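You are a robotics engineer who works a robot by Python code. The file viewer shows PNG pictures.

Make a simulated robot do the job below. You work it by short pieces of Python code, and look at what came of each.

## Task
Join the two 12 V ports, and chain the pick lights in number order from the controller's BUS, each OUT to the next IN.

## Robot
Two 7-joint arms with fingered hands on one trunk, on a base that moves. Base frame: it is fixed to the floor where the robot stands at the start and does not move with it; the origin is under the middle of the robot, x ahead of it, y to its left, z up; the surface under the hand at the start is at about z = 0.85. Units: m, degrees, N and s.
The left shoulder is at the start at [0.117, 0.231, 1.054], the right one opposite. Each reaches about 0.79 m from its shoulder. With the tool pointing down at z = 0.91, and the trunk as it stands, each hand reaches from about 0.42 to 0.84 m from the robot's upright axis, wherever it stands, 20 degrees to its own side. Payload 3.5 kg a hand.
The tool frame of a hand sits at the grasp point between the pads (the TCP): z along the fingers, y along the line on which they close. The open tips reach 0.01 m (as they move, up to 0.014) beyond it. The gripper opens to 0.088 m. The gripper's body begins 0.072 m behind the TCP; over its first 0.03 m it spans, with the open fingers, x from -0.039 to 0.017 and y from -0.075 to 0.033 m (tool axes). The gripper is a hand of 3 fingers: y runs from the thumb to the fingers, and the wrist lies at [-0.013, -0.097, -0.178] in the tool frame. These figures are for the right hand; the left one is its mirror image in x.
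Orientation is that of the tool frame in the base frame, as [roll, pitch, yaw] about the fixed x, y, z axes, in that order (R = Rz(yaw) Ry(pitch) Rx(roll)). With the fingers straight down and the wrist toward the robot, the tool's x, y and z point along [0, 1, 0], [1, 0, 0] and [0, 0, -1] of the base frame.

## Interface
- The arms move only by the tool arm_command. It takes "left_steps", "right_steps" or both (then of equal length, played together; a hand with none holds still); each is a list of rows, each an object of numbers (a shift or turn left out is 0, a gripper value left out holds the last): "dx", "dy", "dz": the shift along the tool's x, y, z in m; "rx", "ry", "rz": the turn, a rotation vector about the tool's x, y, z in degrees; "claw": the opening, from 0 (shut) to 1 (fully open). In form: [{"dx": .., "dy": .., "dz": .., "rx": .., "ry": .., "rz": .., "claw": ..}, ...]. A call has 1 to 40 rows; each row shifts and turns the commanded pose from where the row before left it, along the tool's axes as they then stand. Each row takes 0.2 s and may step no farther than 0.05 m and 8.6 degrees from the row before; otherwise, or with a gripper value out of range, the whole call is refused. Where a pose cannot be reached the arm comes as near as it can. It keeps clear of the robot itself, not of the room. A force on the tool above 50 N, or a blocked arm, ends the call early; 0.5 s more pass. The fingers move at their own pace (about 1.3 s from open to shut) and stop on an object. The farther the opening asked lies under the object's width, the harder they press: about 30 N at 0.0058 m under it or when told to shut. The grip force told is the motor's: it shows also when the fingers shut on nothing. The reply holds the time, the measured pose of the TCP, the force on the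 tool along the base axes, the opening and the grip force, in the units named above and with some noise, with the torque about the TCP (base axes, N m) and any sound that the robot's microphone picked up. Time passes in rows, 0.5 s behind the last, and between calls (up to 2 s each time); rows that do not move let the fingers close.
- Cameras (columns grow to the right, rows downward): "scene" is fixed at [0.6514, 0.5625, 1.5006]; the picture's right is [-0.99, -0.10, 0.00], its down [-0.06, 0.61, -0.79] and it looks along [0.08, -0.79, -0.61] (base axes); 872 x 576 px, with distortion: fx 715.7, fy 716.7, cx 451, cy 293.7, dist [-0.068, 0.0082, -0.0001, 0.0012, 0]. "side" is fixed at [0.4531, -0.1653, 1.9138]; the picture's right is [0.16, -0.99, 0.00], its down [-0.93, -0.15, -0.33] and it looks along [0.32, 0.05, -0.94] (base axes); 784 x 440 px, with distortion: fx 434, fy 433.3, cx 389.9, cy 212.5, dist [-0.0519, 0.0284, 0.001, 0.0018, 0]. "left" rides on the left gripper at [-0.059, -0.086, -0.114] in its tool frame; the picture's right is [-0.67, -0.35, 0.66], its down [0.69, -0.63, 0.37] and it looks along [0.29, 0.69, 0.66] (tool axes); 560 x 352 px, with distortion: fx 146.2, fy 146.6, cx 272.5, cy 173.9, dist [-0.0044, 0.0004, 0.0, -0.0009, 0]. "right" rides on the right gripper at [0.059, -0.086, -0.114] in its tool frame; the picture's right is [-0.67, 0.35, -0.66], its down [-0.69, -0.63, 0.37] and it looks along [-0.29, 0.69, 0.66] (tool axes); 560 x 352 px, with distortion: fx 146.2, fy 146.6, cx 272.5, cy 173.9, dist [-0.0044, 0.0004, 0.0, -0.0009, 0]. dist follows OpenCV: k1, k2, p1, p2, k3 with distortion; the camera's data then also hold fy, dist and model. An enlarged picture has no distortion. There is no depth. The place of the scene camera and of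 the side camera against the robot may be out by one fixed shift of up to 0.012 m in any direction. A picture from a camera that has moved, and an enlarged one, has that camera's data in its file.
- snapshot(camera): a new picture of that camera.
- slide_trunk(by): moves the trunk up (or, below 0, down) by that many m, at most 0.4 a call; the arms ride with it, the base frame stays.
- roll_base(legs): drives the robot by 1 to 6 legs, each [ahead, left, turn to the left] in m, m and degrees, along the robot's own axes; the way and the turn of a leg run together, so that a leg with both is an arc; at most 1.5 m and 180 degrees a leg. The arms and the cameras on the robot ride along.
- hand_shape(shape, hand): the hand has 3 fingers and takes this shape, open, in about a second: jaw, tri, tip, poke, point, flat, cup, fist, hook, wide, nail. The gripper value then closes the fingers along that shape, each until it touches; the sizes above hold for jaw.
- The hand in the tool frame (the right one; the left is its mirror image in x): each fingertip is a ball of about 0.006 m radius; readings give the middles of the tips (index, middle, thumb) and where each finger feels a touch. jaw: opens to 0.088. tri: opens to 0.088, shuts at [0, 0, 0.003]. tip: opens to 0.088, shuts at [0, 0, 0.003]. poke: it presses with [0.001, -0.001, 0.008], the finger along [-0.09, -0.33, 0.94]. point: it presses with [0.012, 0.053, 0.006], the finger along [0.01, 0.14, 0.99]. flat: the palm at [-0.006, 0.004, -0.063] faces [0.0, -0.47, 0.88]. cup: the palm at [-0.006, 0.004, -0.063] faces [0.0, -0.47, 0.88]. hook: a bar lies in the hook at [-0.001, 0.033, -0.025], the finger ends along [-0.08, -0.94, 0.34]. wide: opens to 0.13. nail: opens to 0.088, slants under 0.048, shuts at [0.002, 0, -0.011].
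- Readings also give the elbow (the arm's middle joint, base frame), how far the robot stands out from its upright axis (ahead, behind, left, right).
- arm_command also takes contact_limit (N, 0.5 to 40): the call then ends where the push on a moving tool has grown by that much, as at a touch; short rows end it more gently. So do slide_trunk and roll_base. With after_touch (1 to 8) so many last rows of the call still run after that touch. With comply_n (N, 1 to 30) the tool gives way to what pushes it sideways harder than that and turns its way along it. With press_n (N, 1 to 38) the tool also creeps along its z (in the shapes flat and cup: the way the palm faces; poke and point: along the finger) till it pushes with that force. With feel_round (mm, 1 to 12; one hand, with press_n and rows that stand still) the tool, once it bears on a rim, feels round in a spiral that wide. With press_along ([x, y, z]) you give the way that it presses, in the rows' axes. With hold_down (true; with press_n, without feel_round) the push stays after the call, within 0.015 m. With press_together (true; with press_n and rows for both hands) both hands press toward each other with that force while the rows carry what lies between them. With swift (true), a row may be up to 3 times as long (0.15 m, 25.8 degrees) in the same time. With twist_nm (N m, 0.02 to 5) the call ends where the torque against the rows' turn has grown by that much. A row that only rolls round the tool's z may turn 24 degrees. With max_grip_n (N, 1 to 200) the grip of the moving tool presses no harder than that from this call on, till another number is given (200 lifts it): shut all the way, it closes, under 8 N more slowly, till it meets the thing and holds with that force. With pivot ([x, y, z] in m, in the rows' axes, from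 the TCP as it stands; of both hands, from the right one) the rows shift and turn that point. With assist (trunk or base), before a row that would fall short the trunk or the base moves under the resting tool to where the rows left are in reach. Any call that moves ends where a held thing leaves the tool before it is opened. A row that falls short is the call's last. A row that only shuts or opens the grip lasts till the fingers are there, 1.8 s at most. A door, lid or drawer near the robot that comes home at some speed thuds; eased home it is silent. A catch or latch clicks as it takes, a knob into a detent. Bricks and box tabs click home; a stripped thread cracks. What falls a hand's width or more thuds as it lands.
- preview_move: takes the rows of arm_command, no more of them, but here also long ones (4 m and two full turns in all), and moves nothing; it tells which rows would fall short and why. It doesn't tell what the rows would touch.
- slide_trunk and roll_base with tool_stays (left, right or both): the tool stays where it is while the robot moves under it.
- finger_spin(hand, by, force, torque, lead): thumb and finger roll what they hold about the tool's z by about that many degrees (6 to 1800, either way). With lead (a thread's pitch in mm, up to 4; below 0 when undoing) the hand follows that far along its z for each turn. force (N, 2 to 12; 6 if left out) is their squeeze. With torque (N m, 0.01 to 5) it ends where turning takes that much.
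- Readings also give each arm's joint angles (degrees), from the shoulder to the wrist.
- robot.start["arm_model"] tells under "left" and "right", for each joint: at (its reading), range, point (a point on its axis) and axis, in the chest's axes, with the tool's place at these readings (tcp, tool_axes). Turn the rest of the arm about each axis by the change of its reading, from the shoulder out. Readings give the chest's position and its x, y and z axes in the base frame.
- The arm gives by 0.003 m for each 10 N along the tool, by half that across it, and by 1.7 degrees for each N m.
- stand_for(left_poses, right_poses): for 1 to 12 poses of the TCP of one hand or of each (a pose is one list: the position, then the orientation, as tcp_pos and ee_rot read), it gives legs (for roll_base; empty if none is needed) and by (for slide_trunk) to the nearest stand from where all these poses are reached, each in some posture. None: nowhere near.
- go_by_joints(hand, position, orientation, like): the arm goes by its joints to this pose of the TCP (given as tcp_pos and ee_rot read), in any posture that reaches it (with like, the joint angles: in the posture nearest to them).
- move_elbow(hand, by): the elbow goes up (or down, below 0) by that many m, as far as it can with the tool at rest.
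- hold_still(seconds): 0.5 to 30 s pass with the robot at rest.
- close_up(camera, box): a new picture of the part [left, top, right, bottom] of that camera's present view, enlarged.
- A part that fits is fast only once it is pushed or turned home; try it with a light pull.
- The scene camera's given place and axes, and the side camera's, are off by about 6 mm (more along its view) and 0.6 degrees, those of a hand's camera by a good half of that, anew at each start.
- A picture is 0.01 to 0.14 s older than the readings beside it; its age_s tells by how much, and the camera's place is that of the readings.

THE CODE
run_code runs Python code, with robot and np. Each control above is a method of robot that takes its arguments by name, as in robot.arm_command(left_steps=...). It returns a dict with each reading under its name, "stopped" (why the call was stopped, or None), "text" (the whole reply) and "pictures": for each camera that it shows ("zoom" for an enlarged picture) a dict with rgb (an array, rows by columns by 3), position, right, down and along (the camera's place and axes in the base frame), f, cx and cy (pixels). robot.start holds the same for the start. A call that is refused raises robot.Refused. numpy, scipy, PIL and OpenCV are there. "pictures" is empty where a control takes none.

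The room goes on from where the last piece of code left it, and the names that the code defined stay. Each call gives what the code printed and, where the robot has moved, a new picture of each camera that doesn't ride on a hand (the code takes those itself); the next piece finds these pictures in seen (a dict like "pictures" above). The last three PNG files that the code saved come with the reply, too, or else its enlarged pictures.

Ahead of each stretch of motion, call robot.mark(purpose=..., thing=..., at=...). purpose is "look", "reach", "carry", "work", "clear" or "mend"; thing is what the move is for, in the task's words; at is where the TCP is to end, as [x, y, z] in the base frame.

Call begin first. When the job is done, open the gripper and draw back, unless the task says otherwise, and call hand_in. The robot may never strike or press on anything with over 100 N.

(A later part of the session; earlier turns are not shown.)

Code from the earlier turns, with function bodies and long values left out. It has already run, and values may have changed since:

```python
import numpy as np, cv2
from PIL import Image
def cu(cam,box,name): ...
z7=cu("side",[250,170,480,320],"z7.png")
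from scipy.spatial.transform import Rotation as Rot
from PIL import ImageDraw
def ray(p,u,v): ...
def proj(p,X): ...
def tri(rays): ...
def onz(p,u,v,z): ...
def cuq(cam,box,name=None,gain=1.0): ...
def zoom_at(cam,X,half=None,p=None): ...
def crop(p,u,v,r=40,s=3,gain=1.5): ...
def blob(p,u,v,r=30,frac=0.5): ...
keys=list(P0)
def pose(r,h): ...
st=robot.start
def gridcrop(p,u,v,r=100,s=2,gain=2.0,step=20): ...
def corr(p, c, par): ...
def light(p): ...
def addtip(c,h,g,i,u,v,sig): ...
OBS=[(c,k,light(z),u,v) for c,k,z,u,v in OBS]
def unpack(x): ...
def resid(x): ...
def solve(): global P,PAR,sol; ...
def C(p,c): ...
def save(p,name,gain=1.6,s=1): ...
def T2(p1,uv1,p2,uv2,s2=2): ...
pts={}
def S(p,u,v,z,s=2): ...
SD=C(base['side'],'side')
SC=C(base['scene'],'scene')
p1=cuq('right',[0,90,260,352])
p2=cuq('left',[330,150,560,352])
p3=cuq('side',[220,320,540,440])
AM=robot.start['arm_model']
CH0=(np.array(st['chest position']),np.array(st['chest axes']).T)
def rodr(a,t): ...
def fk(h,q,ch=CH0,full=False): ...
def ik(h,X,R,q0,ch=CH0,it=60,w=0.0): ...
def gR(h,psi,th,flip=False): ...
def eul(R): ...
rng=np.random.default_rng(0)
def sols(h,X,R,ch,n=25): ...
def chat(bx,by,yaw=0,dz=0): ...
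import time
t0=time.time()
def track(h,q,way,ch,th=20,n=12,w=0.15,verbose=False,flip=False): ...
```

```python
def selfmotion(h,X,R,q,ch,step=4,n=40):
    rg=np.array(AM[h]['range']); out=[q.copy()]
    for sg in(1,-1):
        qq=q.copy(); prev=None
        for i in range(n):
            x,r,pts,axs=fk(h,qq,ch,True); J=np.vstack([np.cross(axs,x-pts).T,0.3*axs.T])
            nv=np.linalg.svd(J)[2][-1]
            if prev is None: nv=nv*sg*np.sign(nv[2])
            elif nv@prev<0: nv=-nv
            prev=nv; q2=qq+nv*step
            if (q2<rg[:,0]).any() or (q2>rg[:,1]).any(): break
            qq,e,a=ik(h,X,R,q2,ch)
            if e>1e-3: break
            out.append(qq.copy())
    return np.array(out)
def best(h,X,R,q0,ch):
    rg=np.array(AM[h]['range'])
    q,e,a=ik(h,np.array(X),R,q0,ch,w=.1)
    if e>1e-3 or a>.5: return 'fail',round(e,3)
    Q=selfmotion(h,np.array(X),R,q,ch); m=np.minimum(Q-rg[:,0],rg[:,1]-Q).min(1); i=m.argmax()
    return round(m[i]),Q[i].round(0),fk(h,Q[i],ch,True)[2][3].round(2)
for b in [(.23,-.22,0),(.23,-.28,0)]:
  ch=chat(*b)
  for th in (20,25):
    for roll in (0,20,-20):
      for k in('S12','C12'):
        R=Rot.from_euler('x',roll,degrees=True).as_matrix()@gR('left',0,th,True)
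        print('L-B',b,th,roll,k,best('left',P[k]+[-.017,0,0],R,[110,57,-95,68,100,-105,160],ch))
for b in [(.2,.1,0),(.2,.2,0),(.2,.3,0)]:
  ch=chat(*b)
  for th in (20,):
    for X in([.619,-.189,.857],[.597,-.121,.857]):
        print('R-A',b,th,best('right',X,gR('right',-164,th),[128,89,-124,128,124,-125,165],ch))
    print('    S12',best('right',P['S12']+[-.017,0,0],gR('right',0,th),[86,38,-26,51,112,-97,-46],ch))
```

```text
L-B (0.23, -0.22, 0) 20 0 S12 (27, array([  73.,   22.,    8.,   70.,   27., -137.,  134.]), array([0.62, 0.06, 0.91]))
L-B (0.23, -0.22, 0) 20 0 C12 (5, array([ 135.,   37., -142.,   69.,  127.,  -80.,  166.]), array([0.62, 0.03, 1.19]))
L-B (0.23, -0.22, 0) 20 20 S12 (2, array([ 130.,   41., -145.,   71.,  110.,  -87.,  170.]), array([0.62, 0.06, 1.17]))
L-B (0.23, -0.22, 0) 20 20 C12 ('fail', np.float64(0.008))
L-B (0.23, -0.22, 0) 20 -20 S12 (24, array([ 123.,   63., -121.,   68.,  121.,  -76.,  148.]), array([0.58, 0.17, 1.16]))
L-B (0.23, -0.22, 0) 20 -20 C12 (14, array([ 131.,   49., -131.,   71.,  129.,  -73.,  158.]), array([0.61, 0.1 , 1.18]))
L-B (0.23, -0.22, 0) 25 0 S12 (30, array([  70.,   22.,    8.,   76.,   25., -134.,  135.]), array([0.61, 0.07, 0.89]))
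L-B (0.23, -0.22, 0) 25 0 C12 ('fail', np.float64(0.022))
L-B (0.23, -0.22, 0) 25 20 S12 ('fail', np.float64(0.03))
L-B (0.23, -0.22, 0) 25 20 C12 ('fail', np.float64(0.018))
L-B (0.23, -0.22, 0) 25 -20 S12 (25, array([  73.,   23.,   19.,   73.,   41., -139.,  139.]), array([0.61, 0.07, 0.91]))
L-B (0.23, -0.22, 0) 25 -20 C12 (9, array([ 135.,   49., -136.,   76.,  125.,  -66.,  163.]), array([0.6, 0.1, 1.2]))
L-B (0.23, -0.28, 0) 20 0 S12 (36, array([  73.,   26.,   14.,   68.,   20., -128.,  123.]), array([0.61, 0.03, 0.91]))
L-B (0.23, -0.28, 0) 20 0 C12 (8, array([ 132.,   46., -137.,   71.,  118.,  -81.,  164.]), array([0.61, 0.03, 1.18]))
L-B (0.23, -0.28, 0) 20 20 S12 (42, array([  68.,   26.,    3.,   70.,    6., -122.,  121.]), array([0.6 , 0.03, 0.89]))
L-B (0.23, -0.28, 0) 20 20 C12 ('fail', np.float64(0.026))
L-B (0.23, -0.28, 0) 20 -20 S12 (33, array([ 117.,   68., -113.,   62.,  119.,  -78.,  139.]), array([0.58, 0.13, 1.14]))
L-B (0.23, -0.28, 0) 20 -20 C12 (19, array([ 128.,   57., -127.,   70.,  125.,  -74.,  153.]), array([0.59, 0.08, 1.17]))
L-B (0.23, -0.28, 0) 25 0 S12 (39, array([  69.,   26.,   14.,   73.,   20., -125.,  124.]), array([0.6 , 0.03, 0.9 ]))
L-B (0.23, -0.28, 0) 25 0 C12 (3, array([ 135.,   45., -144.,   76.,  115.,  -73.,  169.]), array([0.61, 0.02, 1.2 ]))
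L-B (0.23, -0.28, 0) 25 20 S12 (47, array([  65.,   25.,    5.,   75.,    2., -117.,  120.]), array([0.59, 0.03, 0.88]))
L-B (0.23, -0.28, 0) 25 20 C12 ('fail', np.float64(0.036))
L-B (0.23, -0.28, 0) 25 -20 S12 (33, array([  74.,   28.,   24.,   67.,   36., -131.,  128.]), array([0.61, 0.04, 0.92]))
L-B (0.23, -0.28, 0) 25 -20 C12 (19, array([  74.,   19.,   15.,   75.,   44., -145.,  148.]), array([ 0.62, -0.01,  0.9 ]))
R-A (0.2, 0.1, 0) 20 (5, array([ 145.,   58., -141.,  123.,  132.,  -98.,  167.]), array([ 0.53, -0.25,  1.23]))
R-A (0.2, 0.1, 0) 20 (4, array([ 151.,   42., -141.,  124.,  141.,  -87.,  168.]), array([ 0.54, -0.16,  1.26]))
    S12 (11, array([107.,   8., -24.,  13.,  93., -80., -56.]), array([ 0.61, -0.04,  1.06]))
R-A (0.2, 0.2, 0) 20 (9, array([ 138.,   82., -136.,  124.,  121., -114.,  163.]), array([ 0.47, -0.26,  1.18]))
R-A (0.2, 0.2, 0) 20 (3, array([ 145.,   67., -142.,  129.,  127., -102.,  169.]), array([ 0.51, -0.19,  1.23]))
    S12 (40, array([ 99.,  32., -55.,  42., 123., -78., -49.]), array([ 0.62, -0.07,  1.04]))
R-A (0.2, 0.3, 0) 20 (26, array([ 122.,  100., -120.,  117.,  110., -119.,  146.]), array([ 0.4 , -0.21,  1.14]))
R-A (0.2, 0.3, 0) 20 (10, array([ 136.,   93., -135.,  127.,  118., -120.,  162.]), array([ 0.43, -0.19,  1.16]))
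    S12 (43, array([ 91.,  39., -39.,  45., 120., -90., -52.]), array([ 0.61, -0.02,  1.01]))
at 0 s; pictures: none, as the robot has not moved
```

```python
R1=C(p1,'right');L2=C(p2,'left');S3=C(p3,'side')
print('left foot',S(R1,243,268,0),S(L2,522,362,0),'right foot',S(R1,606,489,0))
print('foot tri',tri([ray(R1,121.5,134),ray(L2,261,181)]))
print('base front',tri([ray(L2,935/2,492/2),ray(S3,445/1.5,545/1.5)]))
print('wheel R',tri([ray(R1,266/2,533/2),ray(L2,1085/2,436/2)]),'wheel L',S(L2,748,568,0.07))
print('green bench',tri([ray(R1,858/2,586/2),ray(SD,636,388)]))
print('bellows',[onz(SC,778,576,z) for z in(.6,.7,.8)],[onz(SC,850,420,z) for z in(.6,.7,.8)])
bs=zoom_at('side',[0.68,-0.55,0.86]); save(bs,'b.png',1.8,2)
def clen(p,pts,z=0.853):
    X=np.array([onz(p,u,v,z) for u,v in pts]); return np.linalg.norm(np.diff(X,axis=0),axis=1).sum()
Z7=C(z7,'side')
print('red',clen(Z7,[(290,92),(235,143),(212,167),(160,207),(120,236),(100,275),(110,305),(135,319),(165,310),(215,270),(237,242),(272,212),(342,144)]))
print('black',clen(Z7,[(447,350),(440,295),(433,245),(428,210),(424,175),(435,148),(460,138),(490,152),(513,190),(518,240),(525,290),(532,338)]))
print('green',clen(Z7,[(648,255),(580,246),(520,232),(440,218),(400,214),(372,225),(361,252),(375,278),(410,296),(470,309),(550,321),(637,333)]))
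for b in [(.23,-.22,0),(.23,-.25,0),(.23,-.22,6)]:
  ch=chat(*b)
  for th in (8,12,16):
      for k in('S12','C12'):
        print('L-B',b,th,k,best('left',P[k]+[-.017,0,0],gR('left',0,th,True),[120,50,-115,68,110,-95,160],ch))
```

```text
left foot [0.5024 0.224  0.    ] [0.5066 0.2347 0.    ] right foot [ 0.5035 -0.6949  0.    ]
foot tri (array([ 0.5067,  0.2384, -0.0447]), [0.0007039108634859694, 0.0007039108634859136])
base front (array([ 0.2475, -0.0092,  0.2316]), [0.0008131286813445975, 0.0008131286813445325])
wheel R (array([ 0.2081, -0.1838,  0.0329]), [0.0005733167095465033, 0.0005733167095465625]) wheel L [0.2151 0.1894 0.07  ]
green bench (array([ 0.4793, -0.7339,  0.85  ]), [0.0021488698498562443, 0.0021488698498563054])
bellows [array([ 0.2499, -0.0067,  0.6   ]), array([0.294 , 0.0569, 0.7   ]), array([0.3381, 0.1206, 0.8   ])] [array([ 0.0472, -0.3205,  0.6   ]), array([ 0.1135, -0.2226,  0.7   ]), array([ 0.1797, -0.1247,  0.8   ])]
red 0.5200417966887677
black 0.4063431408901732
green 0.5243768756806698
L-B (0.23, -0.22, 0) 8 S12 (23, array([ 121.,   50., -121.,   56.,  122.,  -98.,  149.]), array([0.62, 0.11, 1.14]))
L-B (0.23, -0.22, 0) 8 C12 (15, array([ 127.,   35., -132.,   53.,  136.,  -98.,  156.]), array([0.63, 0.03, 1.15]))
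L-B (0.23, -0.22, 0) 12 S12 (20, array([ 123.,   52., -125.,   61.,  119.,  -92.,  152.]), array([0.61, 0.12, 1.15]))
L-B (0.23, -0.22, 0) 12 C12 (12, array([ 130.,   36., -135.,   59.,  133.,  -92.,  159.]), array([0.63, 0.04, 1.17]))
L-B (0.23, -0.22, 0) 16 S12 (20, array([  76.,   28.,   -0.,   66.,   41., -144.,  143.]), array([0.62, 0.08, 0.93]))
L-B (0.23, -0.22, 0) 16 C12 (9, array([ 132.,   37., -138.,   65.,  130.,  -86.,  162.]), array([0.62, 0.04, 1.18]))
L-B (0.23, -0.25, 0) 8 S12 (27, array([ 120.,   53., -120.,   54.,  120.,  -96.,  145.]), array([0.62, 0.1 , 1.13]))
L-B (0.23, -0.25, 0) 8 C12 (17, array([ 126.,   40., -129.,   55.,  132.,  -98.,  155.]), array([0.63, 0.03, 1.15]))
L-B (0.23, -0.25, 0) 12 S12 (24, array([  78.,   29.,    3.,   59.,   37., -140.,  135.]), array([0.62, 0.06, 0.94]))
L-B (0.23, -0.25, 0) 12 C12 (14, array([ 128.,   41., -132.,   61.,  129.,  -92.,  158.]), array([0.62, 0.03, 1.16]))
L-B (0.23, -0.25, 0) 16 S12 (25, array([  75.,   30.,    2.,   65.,   38., -139.,  137.]), array([0.62, 0.07, 0.93]))
L-B (0.23, -0.25, 0) 16 C12 (10, array([ 131.,   42., -135.,   66.,  126.,  -87.,  162.]), array([0.62, 0.03, 1.18]))
L-B (0.23, -0.22, 6) 8 S12 (34, array([  91.,   17.,    6.,   40.,   20., -130.,  129.]), array([0.62, 0.05, 0.99]))
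L-B (0.23, -0.22, 6) 8 C12 (26, array([  96.,    7.,    4.,   35.,   24., -138.,  143.]), array([ 0.62, -0.01,  1.  ]))
L-B (0.23, -0.22, 6) 12 S12 (32, array([  86.,   18.,    4.,   48.,   24., -132.,  132.]), array([0.61, 0.06, 0.97]))
L-B (0.23, -0.22, 6) 12 C12 (23, array([  91.,    8.,   -0.,   44.,   28., -141.,  147.]), array([ 0.62, -0.  ,  0.98]))
L-B (0.23, -0.22, 6) 16 S12 (32, array([  83.,   18.,    2.,   55.,   26., -132.,  134.]), array([0.61, 0.07, 0.95]))
L-B (0.23, -0.22, 6) 16 C12 (13, array([ 128.,   27., -132.,   52.,  132.,  -91.,  159.]), array([0.61, 0.03, 1.15]))
at 0 s; pictures: b.png
```

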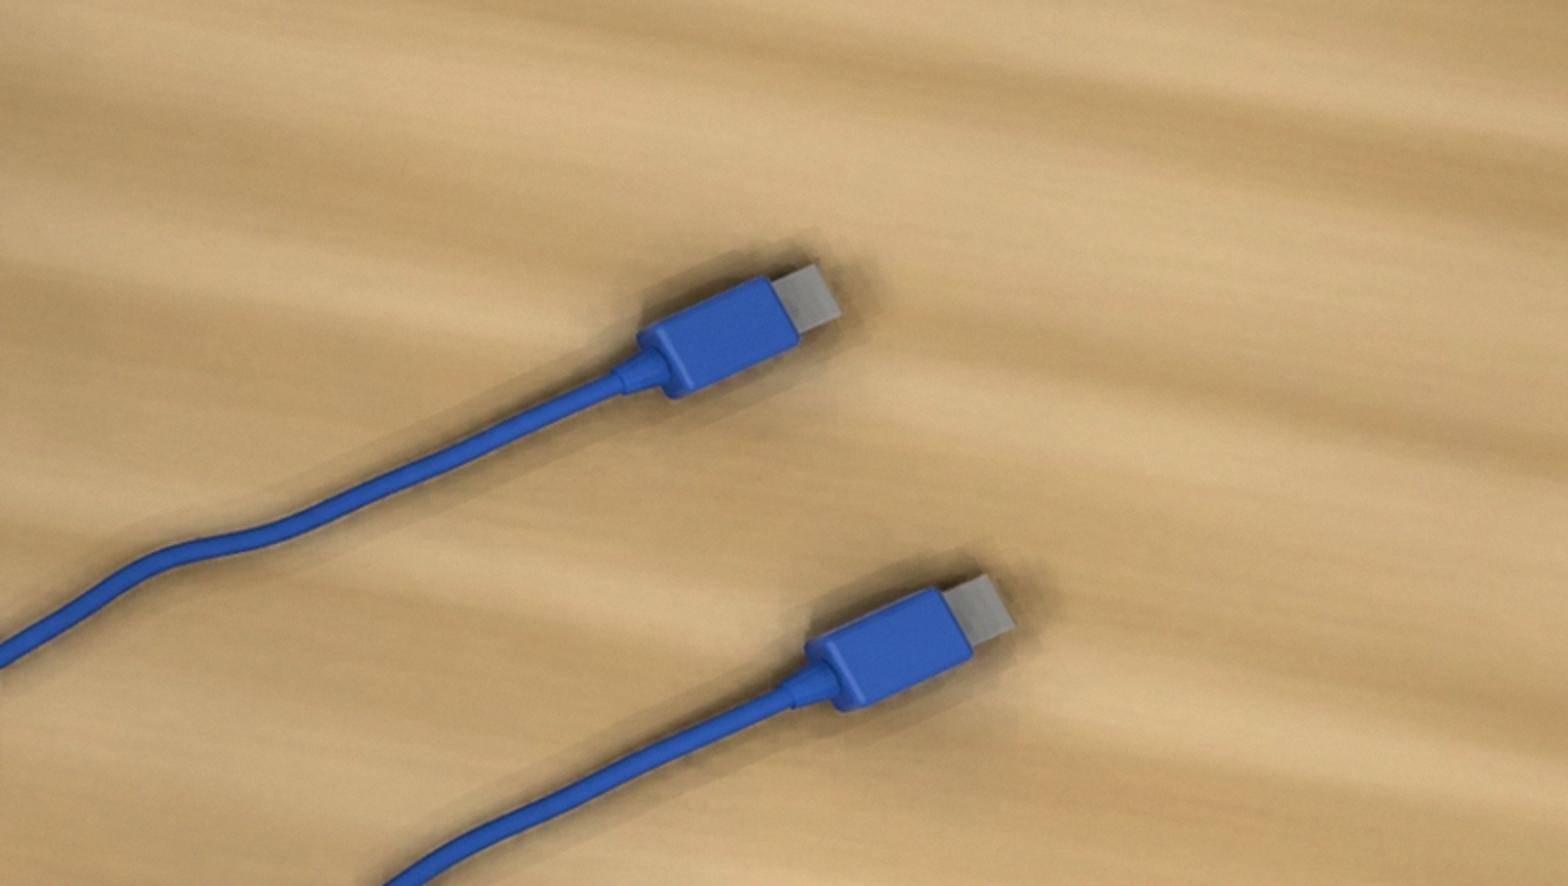

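```python
qA=[86,38,-26,51,112,-97,-46]
for b in [(.22,-.2,0),(.22,-.23,0),(.22,-.22,5),(.22,-.25,5),(.215,-.24,8)]:
    ch=chat(*b); s=f'{b}'
    for k in('S12','C12'):
        r=best('left',P[k]+[-.015,0,0],gR('left',0,12,True),[120,50,-115,68,110,-95,160],ch); s+=f' | {k} m{r[0]} e{r[1][3] if r[0]!="fail" else ""}'
    for h,k in [('left','BUS'),('right','2IN'),('right','2OUT'),('right','1OUT'),('right','3IN')]:
        q,e,a=ik(h,P[k]+[-.017,0,0],gR(h,0,22),qA,ch,w=.1); s+=f' | {k} e{q[3]:.0f}'
    for h,X,psi,q0 in [('right',[.80,-.008,.86],-36,qA),('left',[.842,.048,.86],-36,qA),('right',[.654,-.294,.86],-90,[77,83,-60,131,82,-104,96]),('right',[.68,-.58,.86],-58,[77,83,-60,111,82,-104,56])]:
        r=best(h,X,gR(h,psi,22),q0,ch); s+=f' | {X[:2]} m{r[0]}'
    print(s)
```

```text
(0.22, -0.2, 0) | S12 m23 e55.0 | C12 m13 e52.0 | BUS e59 | 2IN e45 | 2OUT e56 | 1OUT e55 | 3IN e36 | [0.8, -0.008] m33 | [0.842, 0.048] m23 | [0.654, -0.294] m13 | [0.68, -0.58] m12
(0.22, -0.23, 0) | S12 m27 e55.0 | C12 m15 e54.0 | BUS e58 | 2IN e39 | 2OUT e53 | 1OUT e57 | 3IN e44 | [0.8, -0.008] m26 | [0.842, 0.048] m20 | [0.654, -0.294] m17 | [0.68, -0.58] m9
(0.22, -0.22, 5) | S12 m37 e43.0 | C12 m29 e39.0 | BUS e48 | 2IN e55 | 2OUT e64 | 1OUT e65 | 3IN e51 | [0.8, -0.008] m36 | [0.842, 0.048] m25 | [0.654, -0.294] m11 | [0.68, -0.58] m6
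(0.22, -0.25, 5) | S12 m40 e42.0 | C12 m30 e42.0 | BUS e47 | 2IN e49 | 2OUT e61 | 1OUT e66 | 3IN e56 | [0.8, -0.008] m30 | [0.842, 0.048] m22 | [0.654, -0.294] m16 | [0.68, -0.58] m3
(0.215, -0.24, 8) | S12 m25 e27.0 | C12 m21 e23.0 | BUS e35 | 2IN e55 | 2OUT e66 | 1OUT e68 | 3IN e56 | [0.8, -0.008] m37 | [0.842, 0.048] m25 | [0.654, -0.294] m12 | [0.68, -0.58] m3
at 0 s; pictures: none, as the robot has not moved
```

```python
robot.mark(purpose="reach",thing="black 12 V cable",at=[0.75,0.0,1.18])
r=robot.roll_base(legs=[[0.214,-0.218,3]])
print(r['text']); last=r
```

```text
time_s: 2.7
left_tcp_pos: [0.7518, 0.001, 1.1818]
left_ee_rot: [-179.9, 0.0, 92.8]
left_wrist_force: [0.6, -0.4, -0.2]
left_ft_torque: [0.0, -0.02, 0.01]
left_opening: 0.0878
left_finger_force: 0.1
left_shape: jaw
left_fingertips: [[-0.0051, 0.0497, 0.002], [0.0089, 0.0497, 0.0028], [0.0005, -0.0502, 0.0013]]
left_joint angles: [129.0, 69.4, -60.7, 92.2, 133.3, -125.8, 96.5]
left_elbow: [0.5186, 0.206, 1.2052]
right_tcp_pos: [0.7143, -0.4727, 1.1567]
right_ee_rot: [-179.9, -0.1, 92.9]
right_wrist_force: [0.5, -0.6, 0.7]
right_ft_torque: [0.01, -0.01, 0.01]
right_opening: 0.0876
right_finger_force: 0.0
right_shape: jaw
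right_fingertips: [[0.0047, 0.0494, 0.002], [-0.0092, 0.0499, 0.0036], [0.0005, -0.0502, 0.0006]]
right_joint angles: [132.8, 93.9, -69.4, 108.0, -119.4, 115.4, -172.5]
right_elbow: [0.4619, -0.6808, 1.1844]
trunk travel left (down, up): [-0.125, 0.33]
robot x, y, heading: [0.214, -0.2133, 3.0]
stands out: [0.606, 0.263, 0.473, 0.551]
chest position: [0.2781, -0.2077, 1.0386]
chest axes: [[0.9573, 0.0468, -0.2851], [-0.0487, 0.9988, 0.0004], [0.2848, 0.0136, 0.9585]]
at 3 s; pictures: scene, side
```

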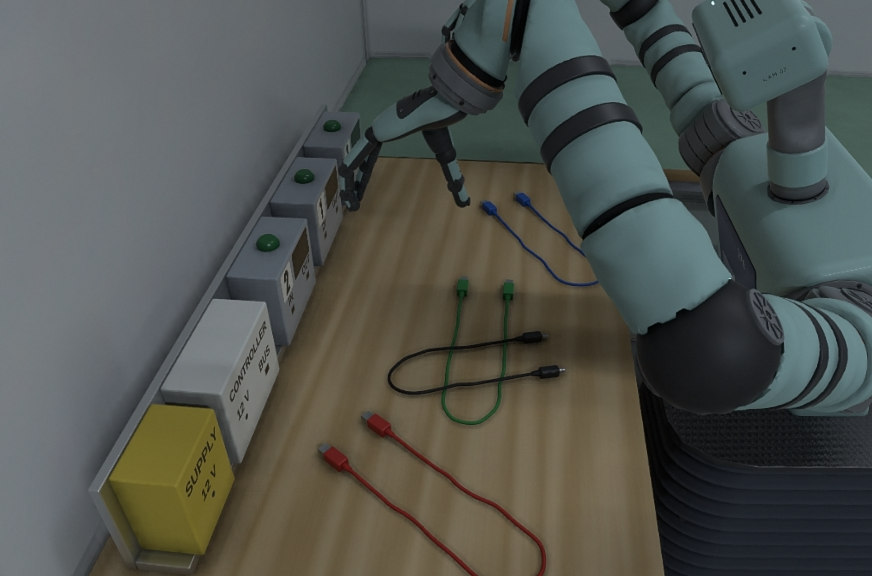

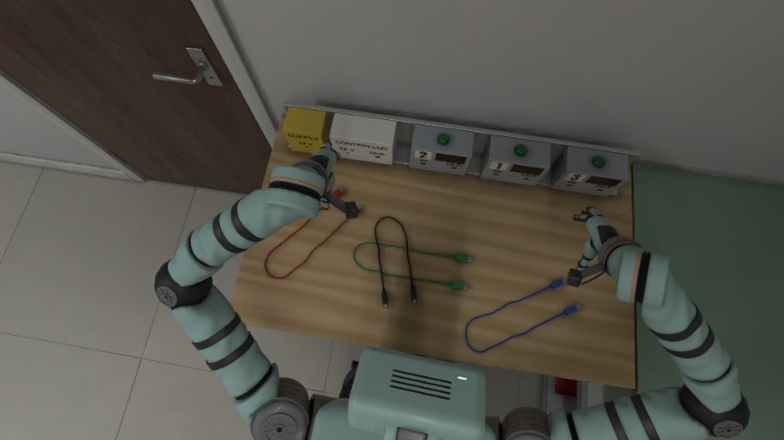

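```python
def look_ports(c,names=None,show='sheet.png',r=40):
    p=robot.snapshot(camera=c)["pictures"][c]; h,w=p['rgb'].shape[:2]; out={}
    names=names or keys
    sheet=Image.new('RGB',(len(names)*160,160))
    for j,k in enumerate(names):
        q=C(p,c)
        if (P[k]-q['position'])@q['along']<0.03: continue
        u,v=proj(q,P[k])[0]
        if not(8<u<w-8 and 8<v<h-8): continue
        z=zoom_at(c,P[k],p=q); uu,vv=proj(C(z,c),P[k])[0]
        im=crop(z,uu,vv,r,80//r if r<=80 else 1).resize((160,160)); d=ImageDraw.Draw(im); d.text((2,2),k,fill='red')
        try:
            b=blob(z,uu,vv,r=r); out[k]=(c,k,light(z),b[0],b[1])
            x=(b[0]-round(uu)+r+.5)*80/r;y=(b[1]-round(vv)+r+.5)*80/r; d.ellipse([x-2,y-2,x+2,y+2],outline='red')
            print(c,k,'pred',round(uu,1),round(vv,1),'blob',np.round(b,1))
        except Exception as e: print(k,e)
        sheet.paste(im,(j*160,0))
    return out,sheet,p
oL,shL,pL=look_ports('left'); oR,shR,pR=look_ports('right')
sheet=Image.new('RGB',(1440,320+352)); sheet.paste(shL,(0,0)); sheet.paste(shR,(0,160)); sheet.paste(Image.fromarray(pL['rgb']),(0,320)); sheet.paste(Image.fromarray(pR['rgb']),(560,320)); sheet.save('sheet.png')
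```

```text
left S12 pred 279.9 174.7 blob [277.2 175.6  43. ]
left C12 pred 280.2 175.3 blob [277.8 175.9  65. ]
left BUS pred 279.2 176.6 blob [277.  176.5 267. ]
left 2IN pred 278.5 175.5 blob [276.4 174.9 325. ]
left 2OUT pred 279.7 177.2 blob [277.5 175.8 383. ]
left 1IN pred 277.2 175.1 blob [275.  173.2 531. ]
left 1OUT pred 278.0 173.7 blob [275.6 171.6 639. ]
right C12 pred 279.6 120.4 blob [284.5 117.3 194. ]
right BUS pred 280.4 174.4 blob [284.4 171.1 572. ]
right 2IN pred 279.7 176.0 blob [282.5 172.1 413. ]
right 2OUT pred 278.4 174.4 blob [281.2 170.4 358. ]
right 1IN pred 282.0 175.1 blob [284.4 171.8 303. ]
right 1OUT pred 279.6 174.0 blob [282.1 170.9 260. ]
right 3IN pred 279.7 173.6 blob [282.4 171.1 217. ]
right 3OUT pred 279.0 176.6 blob [ 262.3  171.8 3767. ]
at 3 s; pictures: sheet.png
```

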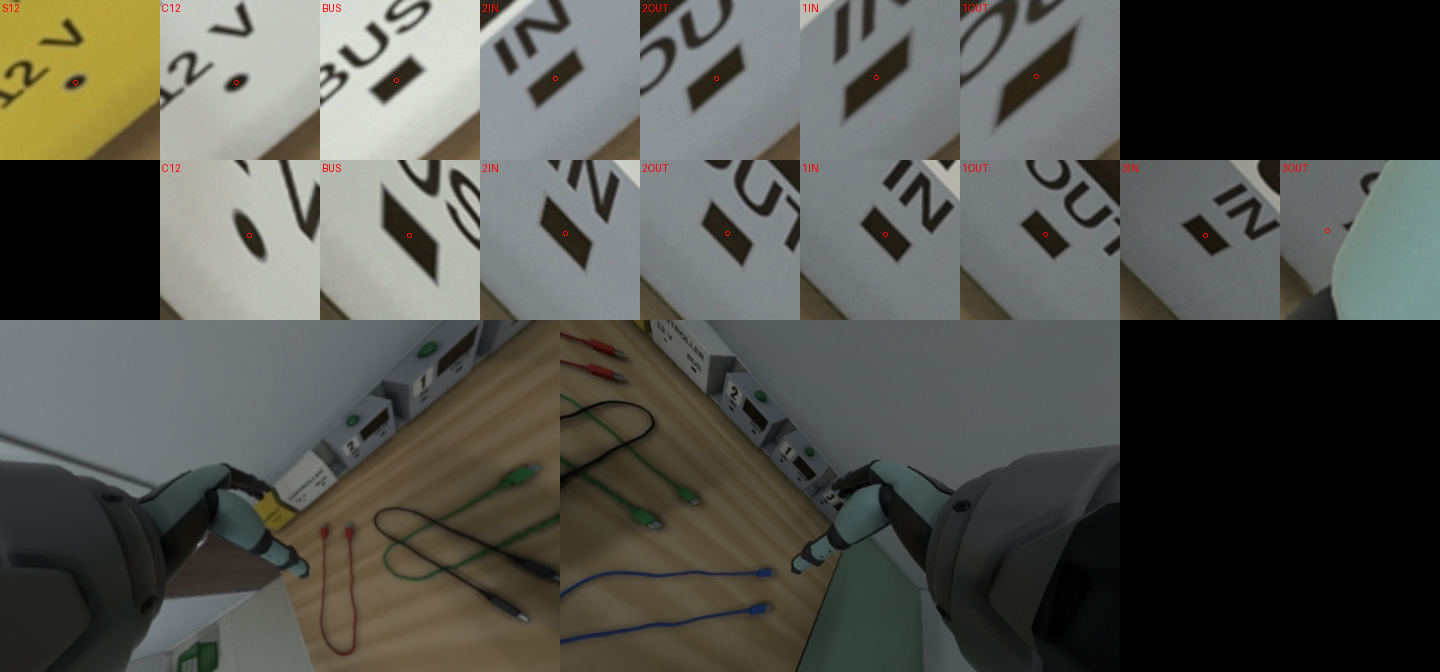

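```python
OBS+=list(oL.values())+[v for k,v in oR.items() if k!='3OUT']
solve()
from scipy.interpolate import PchipInterpolator
from scipy.spatial.transform import Slerp
def rows_from(poses,X0,R0,claws=None):
    rows=[];X,R=X0,R0
    for i,(X1,R1) in enumerate(poses):
        d=R.T@(X1-X); rv=np.degrees(Rot.from_matrix(R.T@R1).as_rotvec())
        row=dict(dx=float(d[0]),dy=float(d[1]),dz=float(d[2]),rx=float(rv[0]),ry=float(rv[1]),rz=float(rv[2]))
        if claws is not None and claws[i] is not None: row['claw']=float(claws[i])
        rows.append(row); X,R=X1,R1
    return rows
def path(X0,R0,way,vmax=0.04,wmax=7.5,ease=True,nmin=2):
    Xs=np.array([X0]+[np.array(w[0],float) for w in way]); Rs=Rot.from_matrix([R0]+[w[1] for w in way])
    seg=[max(np.linalg.norm(Xs[i+1]-Xs[i])/vmax,np.degrees((Rs[i].inv()*Rs[i+1]).magnitude())/wmax,1e-3) for i in range(len(way))]
    t=np.r_[0,np.cumsum(seg)]
    fx=PchipInterpolator(t,Xs) if len(way)>1 else (lambda s:Xs[0]+np.outer(s/t[-1],Xs[1]-Xs[0])); fr=Slerp(t,Rs)
    ss=np.linspace(0,t[-1],600); XX=fx(ss); RR=fr(ss)
    cost=np.maximum(np.linalg.norm(np.diff(XX,axis=0),axis=1)/vmax,np.degrees((RR[:-1].inv()*RR[1:]).magnitude())/wmax)+1e-9
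    cc=np.r_[0,np.cumsum(cost)]; T=cc[-1]
    n=max(nmin,int(np.ceil(T))); w=np.ones(n)
    if ease:
        while True:
            w=np.ones(n); w[0]=0.5; w[-1]=0.35
            if n>3: w[-2]=0.7
            if w.sum()>=T: break
            n+=1
    s=np.clip(np.interp(np.cumsum(w)/w.sum()*T,cc,ss),0,t[-1])
    return list(zip(fx(s),fr(s).as_matrix()))
def state():
    global last
    last=robot.snapshot(camera='side'); return last
def brief(r,h):
    t,R=pose(r,h)
    print(f"t {r['time_s']} {h} tcp {t} rot {r[h+'_ee_rot']} F {r[h+'_wrist_force']} T {r[h+'_ft_torque']} open {r[h+'_opening']} grip {r[h+'_finger_force']}\n  tips {r[h+'_fingertips']} q {r[h+'_joint angles']} elbow {r[h+'_elbow']} stopped {r['stopped']}")
    known=('tcp_pos','ee_rot','wrist_force','ft_torque','opening','finger_force','_shape','fingertips','joint angles','_elbow','trunk travel','robot x','stands out','chest ','time_s')
    for l in r['text'].split('\n'):
        if not any(k in l.split(':')[0] for k in known): print('  >>',l)
def plug_pose(root,tip):
    d=np.array(tip)-np.array(root); return np.degrees(np.arctan2(d[1],d[0]))
A=C(a,'scene') if isinstance(a,dict) else None
print(state().keys())
```

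```text
chi2 36.5552458540125 94
scene [ -0.1  -0.5 -10.9] [ 0.21 -0.2   0.19]
side [-0.7 -0.8 -5.5] [-0.16  0.03  0.04]
left [-0.6  1.5  0.1] [-0.04 -0.09 -0.27]
right [ 0.6  3.9 -4.4] [0.3  0.11 0.03]
shift [0.0001 0.0059 0.0081] tipoff [-0.0004  0.0003] yaw 0.17478230929346703 sd x z yaw y [0.001  0.0016 0.0012 0.0011 0.001 ]
S12 [0.9475 0.1451 0.9027]
C12 [0.9479 0.0351 0.9027]
BUS [ 0.9481 -0.0449  0.9027]
2IN [ 0.9485 -0.1648  0.9027]
2OUT [ 0.9487 -0.2447  0.9027]
1IN [ 0.949  -0.3546  0.9027]
1OUT [ 0.9493 -0.4345  0.9027]
3IN [ 0.9496 -0.5443  0.9027]
3OUT [ 0.9499 -0.6242  0.9027]
dict_keys(['stopped', 'text', 'taken', 'pictures'])
at 3 s; pictures: none, as the robot has not moved
```

```python
def plug_box(front,psi,kind,z):
    # wire frame points of a plug; front = xy of the body's front face centre
    f=np.array([np.cos(np.radians(psi)),np.sin(np.radians(psi)),0]);l=np.array([-f[1],f[0],0]);u=np.array([0,0,1.])
    return plug_box3(np.array([front[0],front[1],z]),f,l,u,kind)
DIM={'round':(0.028,0.0132,0.013,0.0095,0.005,0.005),'flat':(0.028,0.0156,0.0128,0.012,0.0117,0.008)}
def plug_box3(F,f,l,u,kind):
    L,W,H,tl,tw,thh=DIM[kind]; segs=[]
    for (a0,a1,w,h) in[(-L,0,W,H),(0,tl,tw,thh)]:
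        c=[[F+f*a+l*sw*w/2+u*sh*h/2 for sw,sh in[(1,1),(-1,1),(-1,-1),(1,-1)]] for a in(a0,a1)]
        for i in range(4): segs+=[(c[0][i],c[0][(i+1)%4]),(c[1][i],c[1][(i+1)%4]),(c[0][i],c[1][i])]
    return segs
def overlay(z,c,segs,X,r=110,s=3,gain=1.8,pts=(),col=(255,255,0)):
    q=C(z,c); u,v=np.round(proj(q,X)[0]); im=crop(z,u,v,r,s,gain); d=ImageDraw.Draw(im)
    tf=lambda Y:tuple((proj(q,Y)[0]-[u-r,v-r]+.5)*s)
    for A_,B_ in segs: d.line([tf(A_),tf(B_)],fill=col)
    for Y in pts:
        x,y=tf(Y); d.line([x-5,y,x+5,y],fill=(255,0,255)); d.line([x,y-5,x,y+5],fill=(255,0,255))
    return im
def hcat(ims,name):
    W=sum(i.width for i in ims);H=max(i.height for i in ims); sh=Image.new('RGB',(W,H));x=0
    for i in ims: sh.paste(i,(x,0));x+=i.width
    sh.save(name); return sh
za=zoom_at('scene',[0.607,-0.16,0.86]); zb=zoom_at('side',[0.607,-0.16,0.86])
A=C(za,'scene');B=C(zb,'side')
print(light(za),light(zb))
X=np.array([0.617,-0.19,0.857])
zl=zoom_at('left',X)
segs=plug_box((0.6031,-0.1936),-164.6,'round',0.857)
hcat([overlay(za,'scene',segs,X,130,2),overlay(zb,'side',segs,X,87,3),overlay(zl,'left',segs,X,130,2)],'a.png')
```

```text
{'position': array([0.6514, 0.5625, 1.5006]), 'right': array([-0.9949, -0.1007,  0.    ]), 'down': array([-0.0614,  0.6071, -0.7923]), 'along': array([ 0.0798, -0.7882, -0.6102]), 'f': 4286.7, 'cx': -90.2, 'cy': -31.8, 'age_s': 0.054} {'position': array([ 0.4531, -0.1653,  1.9138]), 'right': array([ 0.1624, -0.9867,  0.    ]), 'down': array([-0.9317, -0.1534, -0.3292]), 'along': array([ 0.3248,  0.0535, -0.9443]), 'f': 2607.3, 'cx': 343.7, 'cy': -285.3, 'age_s': 0.051}
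at 3 s; pictures: a.png
```

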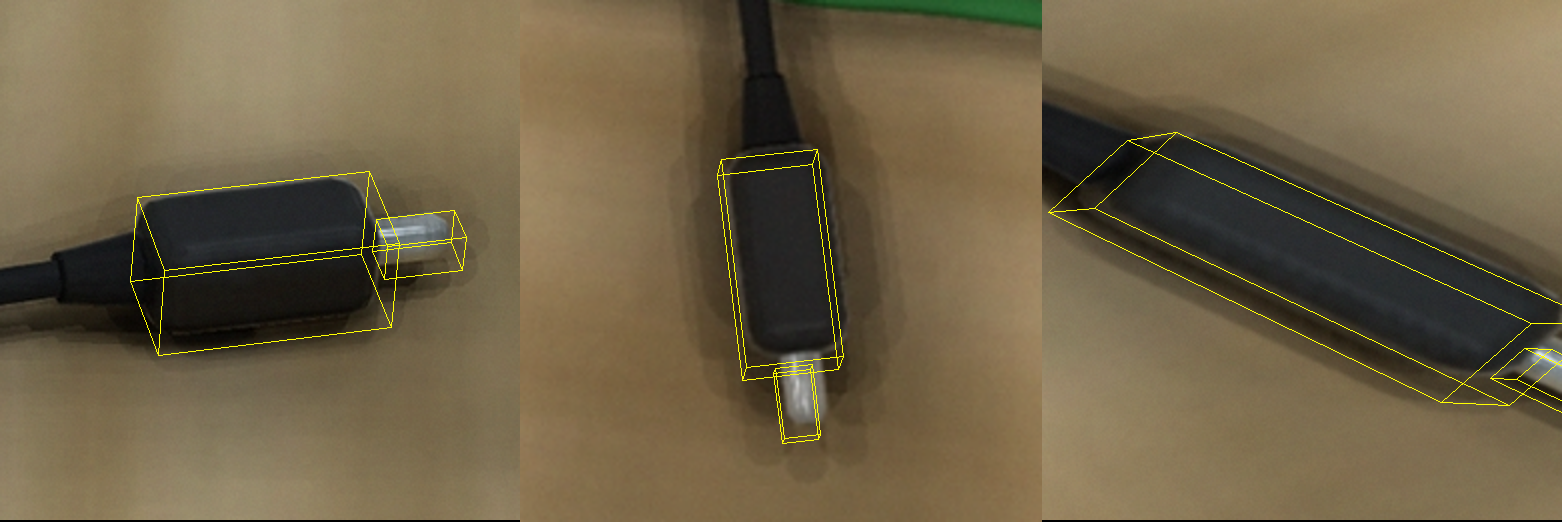

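```python
print(last['taken'], last['text'])
last=r
for nm,u1,u2 in [('b2tip',(599,426),(637,577)),('b2root',(393,448),(610,346)),('b1tip',(494,218),(986,521)),('b1root',(299,240),(957,290))]:
    pts[nm],e=T2(A,u1,B,u2); print(nm,pts[nm],e)
psi1=plug_pose(pts['b1root'],pts['b1tip']); f1=np.array([np.cos(np.radians(psi1)),np.sin(np.radians(psi1)),0])
F1=pts['b1tip']-0.0095*f1; F1[2]=0.8585; print(psi1,F1)
segs=plug_box(F1,psi1,'round',F1[2])
hcat([overlay(za,'scene',segs,X,130,2),overlay(zb,'side',segs,X,87,3),overlay(zl,'left',segs,X,130,2)],'a.png')
TH=12
G1=F1-0.0145*f1; G1[2]=0.863
X0,R0=pose(last,'left')
way=[(G1+[0,0,0.06],gR('left',psi1,TH,True)),(G1,gR('left',psi1,TH,True)),(G1+[0,0,0.05],gR('left',psi1,TH,True)),
 ([0.72,-0.17,0.96],gR('left',-110,TH,True)),([0.82,-0.03,0.98],gR('left',-55,TH,True)),([0.88,0.12,0.94],gR('left',-8,TH,True)),([0.905,0.145,0.906],gR('left',0,TH,True)),([0.935,0.145,0.906],gR('left',0,TH,True)),([0.935,0.035,0.906],gR('left',0,TH,True))]
rows=rows_from([(np.array(w[0],float),w[1]) for w in way],X0,R0)
pv=robot.preview_move(left_steps=rows); print(pv['text'])
```

```text
taken
b2tip [ 0.5728 -0.1288  0.8571] [0.0007 0.0007]
b2root [ 0.6179 -0.1158  0.8584] [0.0004 0.0004]
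b1tip [ 0.5954 -0.1967  0.8577] [0.0005 0.0005]
b1root [ 0.6407 -0.1841  0.858 ] [0.0005 0.0005]
-164.48828179491827 [ 0.6045 -0.1942  0.8585]
every row is in reach
left fingertips at the last pose, as now bent (base frame): [[0.939, 0.084, 0.907], [0.925, 0.085, 0.903], [0.934, -0.015, 0.907]]
at 3 s; pictures: scene, side, a.png
```

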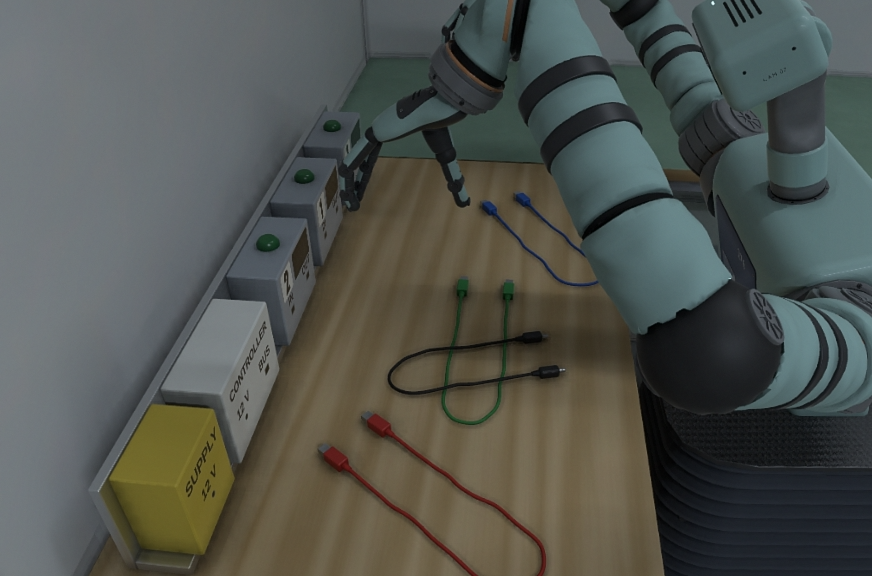

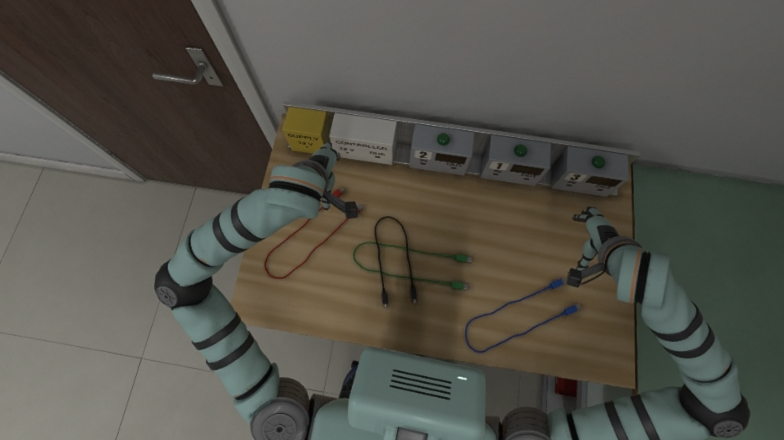

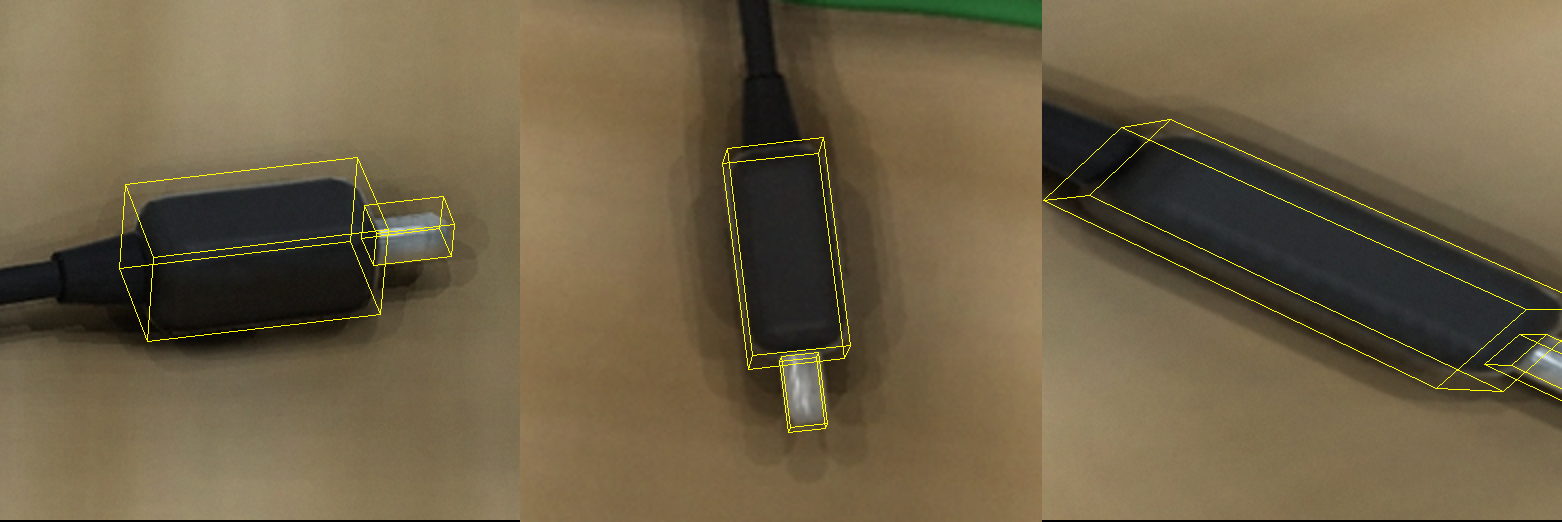

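```python
CMD={}
def go(h,way,claw=None,vmax=0.04,wmax=7.5,ease=True,extra=0,nmin=2,claw_from=0.0,check=True,**kw):
    global last
    X0,R0=pose(last,h)
    ps=path(X0,R0,way,vmax,wmax,ease,nmin); n=len(ps)
    cl=None
    if claw is not None:
        cl=[claw if i>=int(claw_from*n) else None for i in range(n)]
    rows=rows_from(ps,X0,R0,cl)+[dict(dx=0.0)]*extra
    if check:
        pv=robot.preview_move(**{h+'_steps':rows})
        if not pv['text'].startswith('every row is in reach'):
            print('PREVIEW:',pv['text']); return None
    last=robot.arm_command(**{h+'_steps':rows},**kw)
    print(len(rows),'rows; aim',np.array(way[-1][0]),eul(way[-1][1])); brief(last,h)
    return last
Rg=gR('left',psi1,TH,True)
robot.mark(purpose="reach",thing="black 12 V cable, first plug",at=[float(v) for v in G1])
go('left',[(G1+[0.015,0.02,0.10],Rg),(G1+[0,0,0.028],Rg)],claw=0.36)
def views(X,segs,cams=('scene','side','left'),name='a.png',pts=(),span=0.03,gain=1.8):
    ims=[];zs={}
    for c in cams:
        p=C(robot.snapshot(camera=c)["pictures"][c],c); h,w=p['rgb'].shape[:2]
        d=(np.array(X)-p['position'])@p['along']
        hh=max(h/12,1.25*span*p['f']/d)
        z=zoom_at(c,X,half=min(hh*w/h,w/2),p=p); zs[c]=z
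        rr=int(span*z['f']/d); s=max(1,round(260/rr))
        ims.append(overlay(z,c,segs,X,rr,s,gain,pts).resize((520,520),Image.LANCZOS))
    hcat(ims,name); return zs
zs=views(F1-0.01*f1,plug_box(F1,psi1,'round',0.8577))
```

```text
14 rows; aim [ 0.6185 -0.1903  0.891 ] [180.      12.      15.5117]
t 6.4 left tcp [ 0.6179 -0.1908  0.8938] rot [179.9, 12.0, 15.7] F [0.0, 0.4, 0.4] T [0.04, -0.01, -0.03] open 0.0331 grip 0.1
  tips [[-0.0049, 0.0223, 0.0022], [0.0099, 0.0222, 0.0034], [0.0, -0.0229, 0.0018]] q [76.0, 44.6, -41.8, 122.4, 114.2, -90.5, 40.1] elbow [0.5758, 0.1732, 0.9564] stopped None
  >> left joints allow a turn about the tool's z of: [70.0, -140.0]
at 6 s; pictures: scene, side, a.png
```

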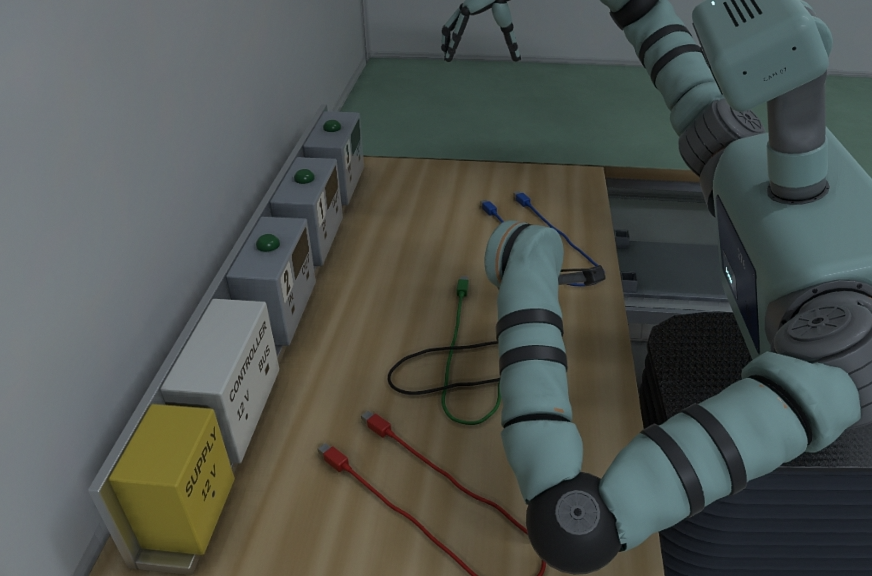

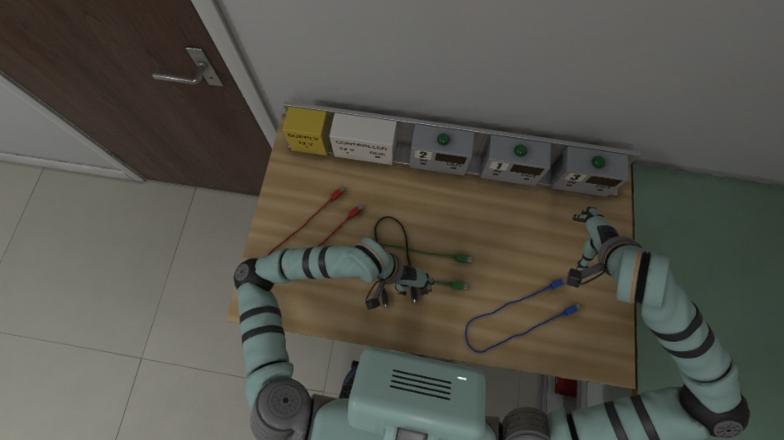

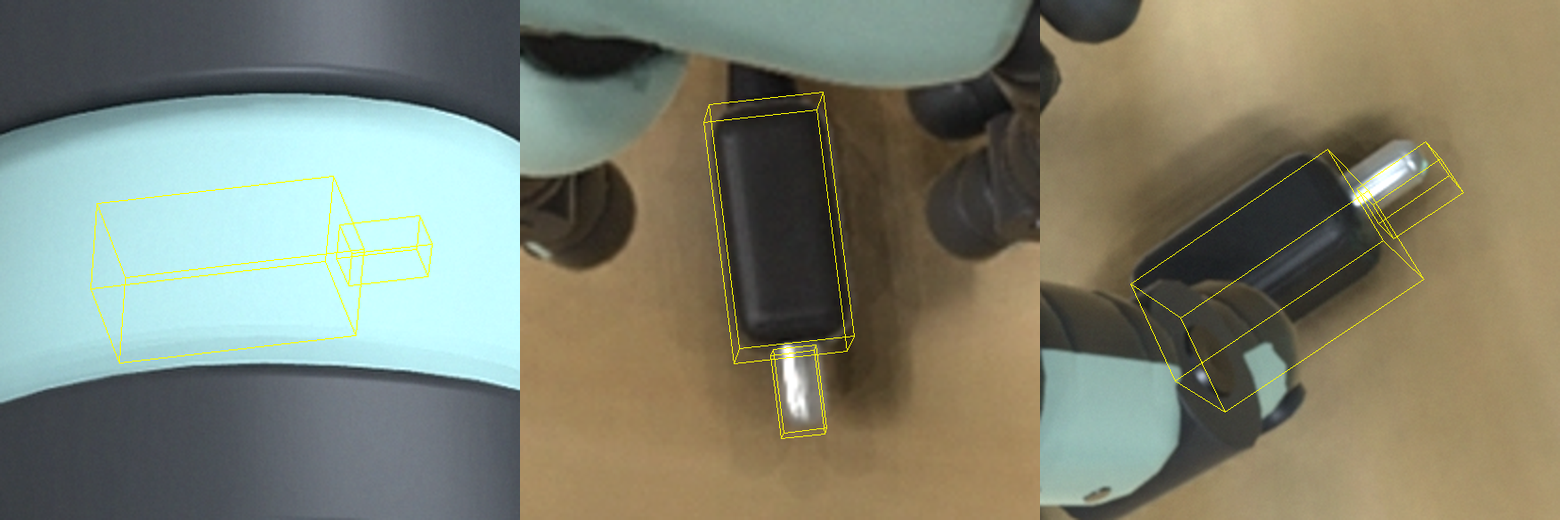

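```python
MNT={}
for h in('left','right'):
    p=st['pictures'][h]; t,R=pose(st,h); M=np.stack([p['right'],p['down'],p['along']],1)
    MNT[h]=(R.T@(p['position']-t),R.T@M); print(h,MNT[h][0],MNT[h][1].T)
def cam_pose(p,h):
    M=np.stack([p['right'],p['down'],p['along']],1); R=M@MNT[h][1].T; U,_,Vt=np.linalg.svd(R); R=U@Vt
    return p['position']-R@MNT[h][0],R
for i in range(4):
    p=robot.snapshot(camera='left')['pictures']['left']; t,R=cam_pose(p,'left'); print(t,eul(R))
Xp=F1+0.007*f1; Xp[2]=0.8577
ims=[]
for z,c,r_ in[(za,'scene',50),(zb,'side',33),(zl,'left',50),(zs['left'],'left',50)]:
    u,v=proj(C(z,c),Xp)[0]; print(c,u,v,'px/mm',z['f']/((Xp-z['position'])@z['along'])/1000); ims.append(gridcrop(z,u,v,r_,round(200/r_),1.6,10))
hcat(ims,'a.png')
save(p,'b.png',1.6,2.5)
```

```text
left [-0.0594 -0.0849 -0.1152] [[-0.671  -0.3478  0.6548]
 [ 0.6842 -0.6305  0.3664]
 [ 0.2854  0.694   0.661 ]]
right [ 0.0578 -0.0841 -0.1134] [[-0.6694  0.3488 -0.6559]
 [-0.6863 -0.6284  0.3663]
 [-0.2844  0.6954  0.6601]]
[ 0.6182 -0.1902  0.893 ] [179.929   11.8943  15.5492]
[ 0.6182 -0.1902  0.893 ] [179.929   11.8943  15.5492]
[ 0.6182 -0.1902  0.893 ] [179.929   11.8943  15.5492]
[ 0.6182 -0.1902  0.893 ] [179.929   11.8943  15.5492]
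scene 481.6307592913466 218.54860419834188 px/mm 4.348019923108964
side 491.5605620574321 255.20843734973386 px/mm 2.5007131928982815
left 574.6698493713125 247.8819716854686 px/mm 4.261747054147443
left 343.6475200002857 130.83305724131552 px/mm 4.672788994160256
at 6 s; pictures: a.png, b.png
```

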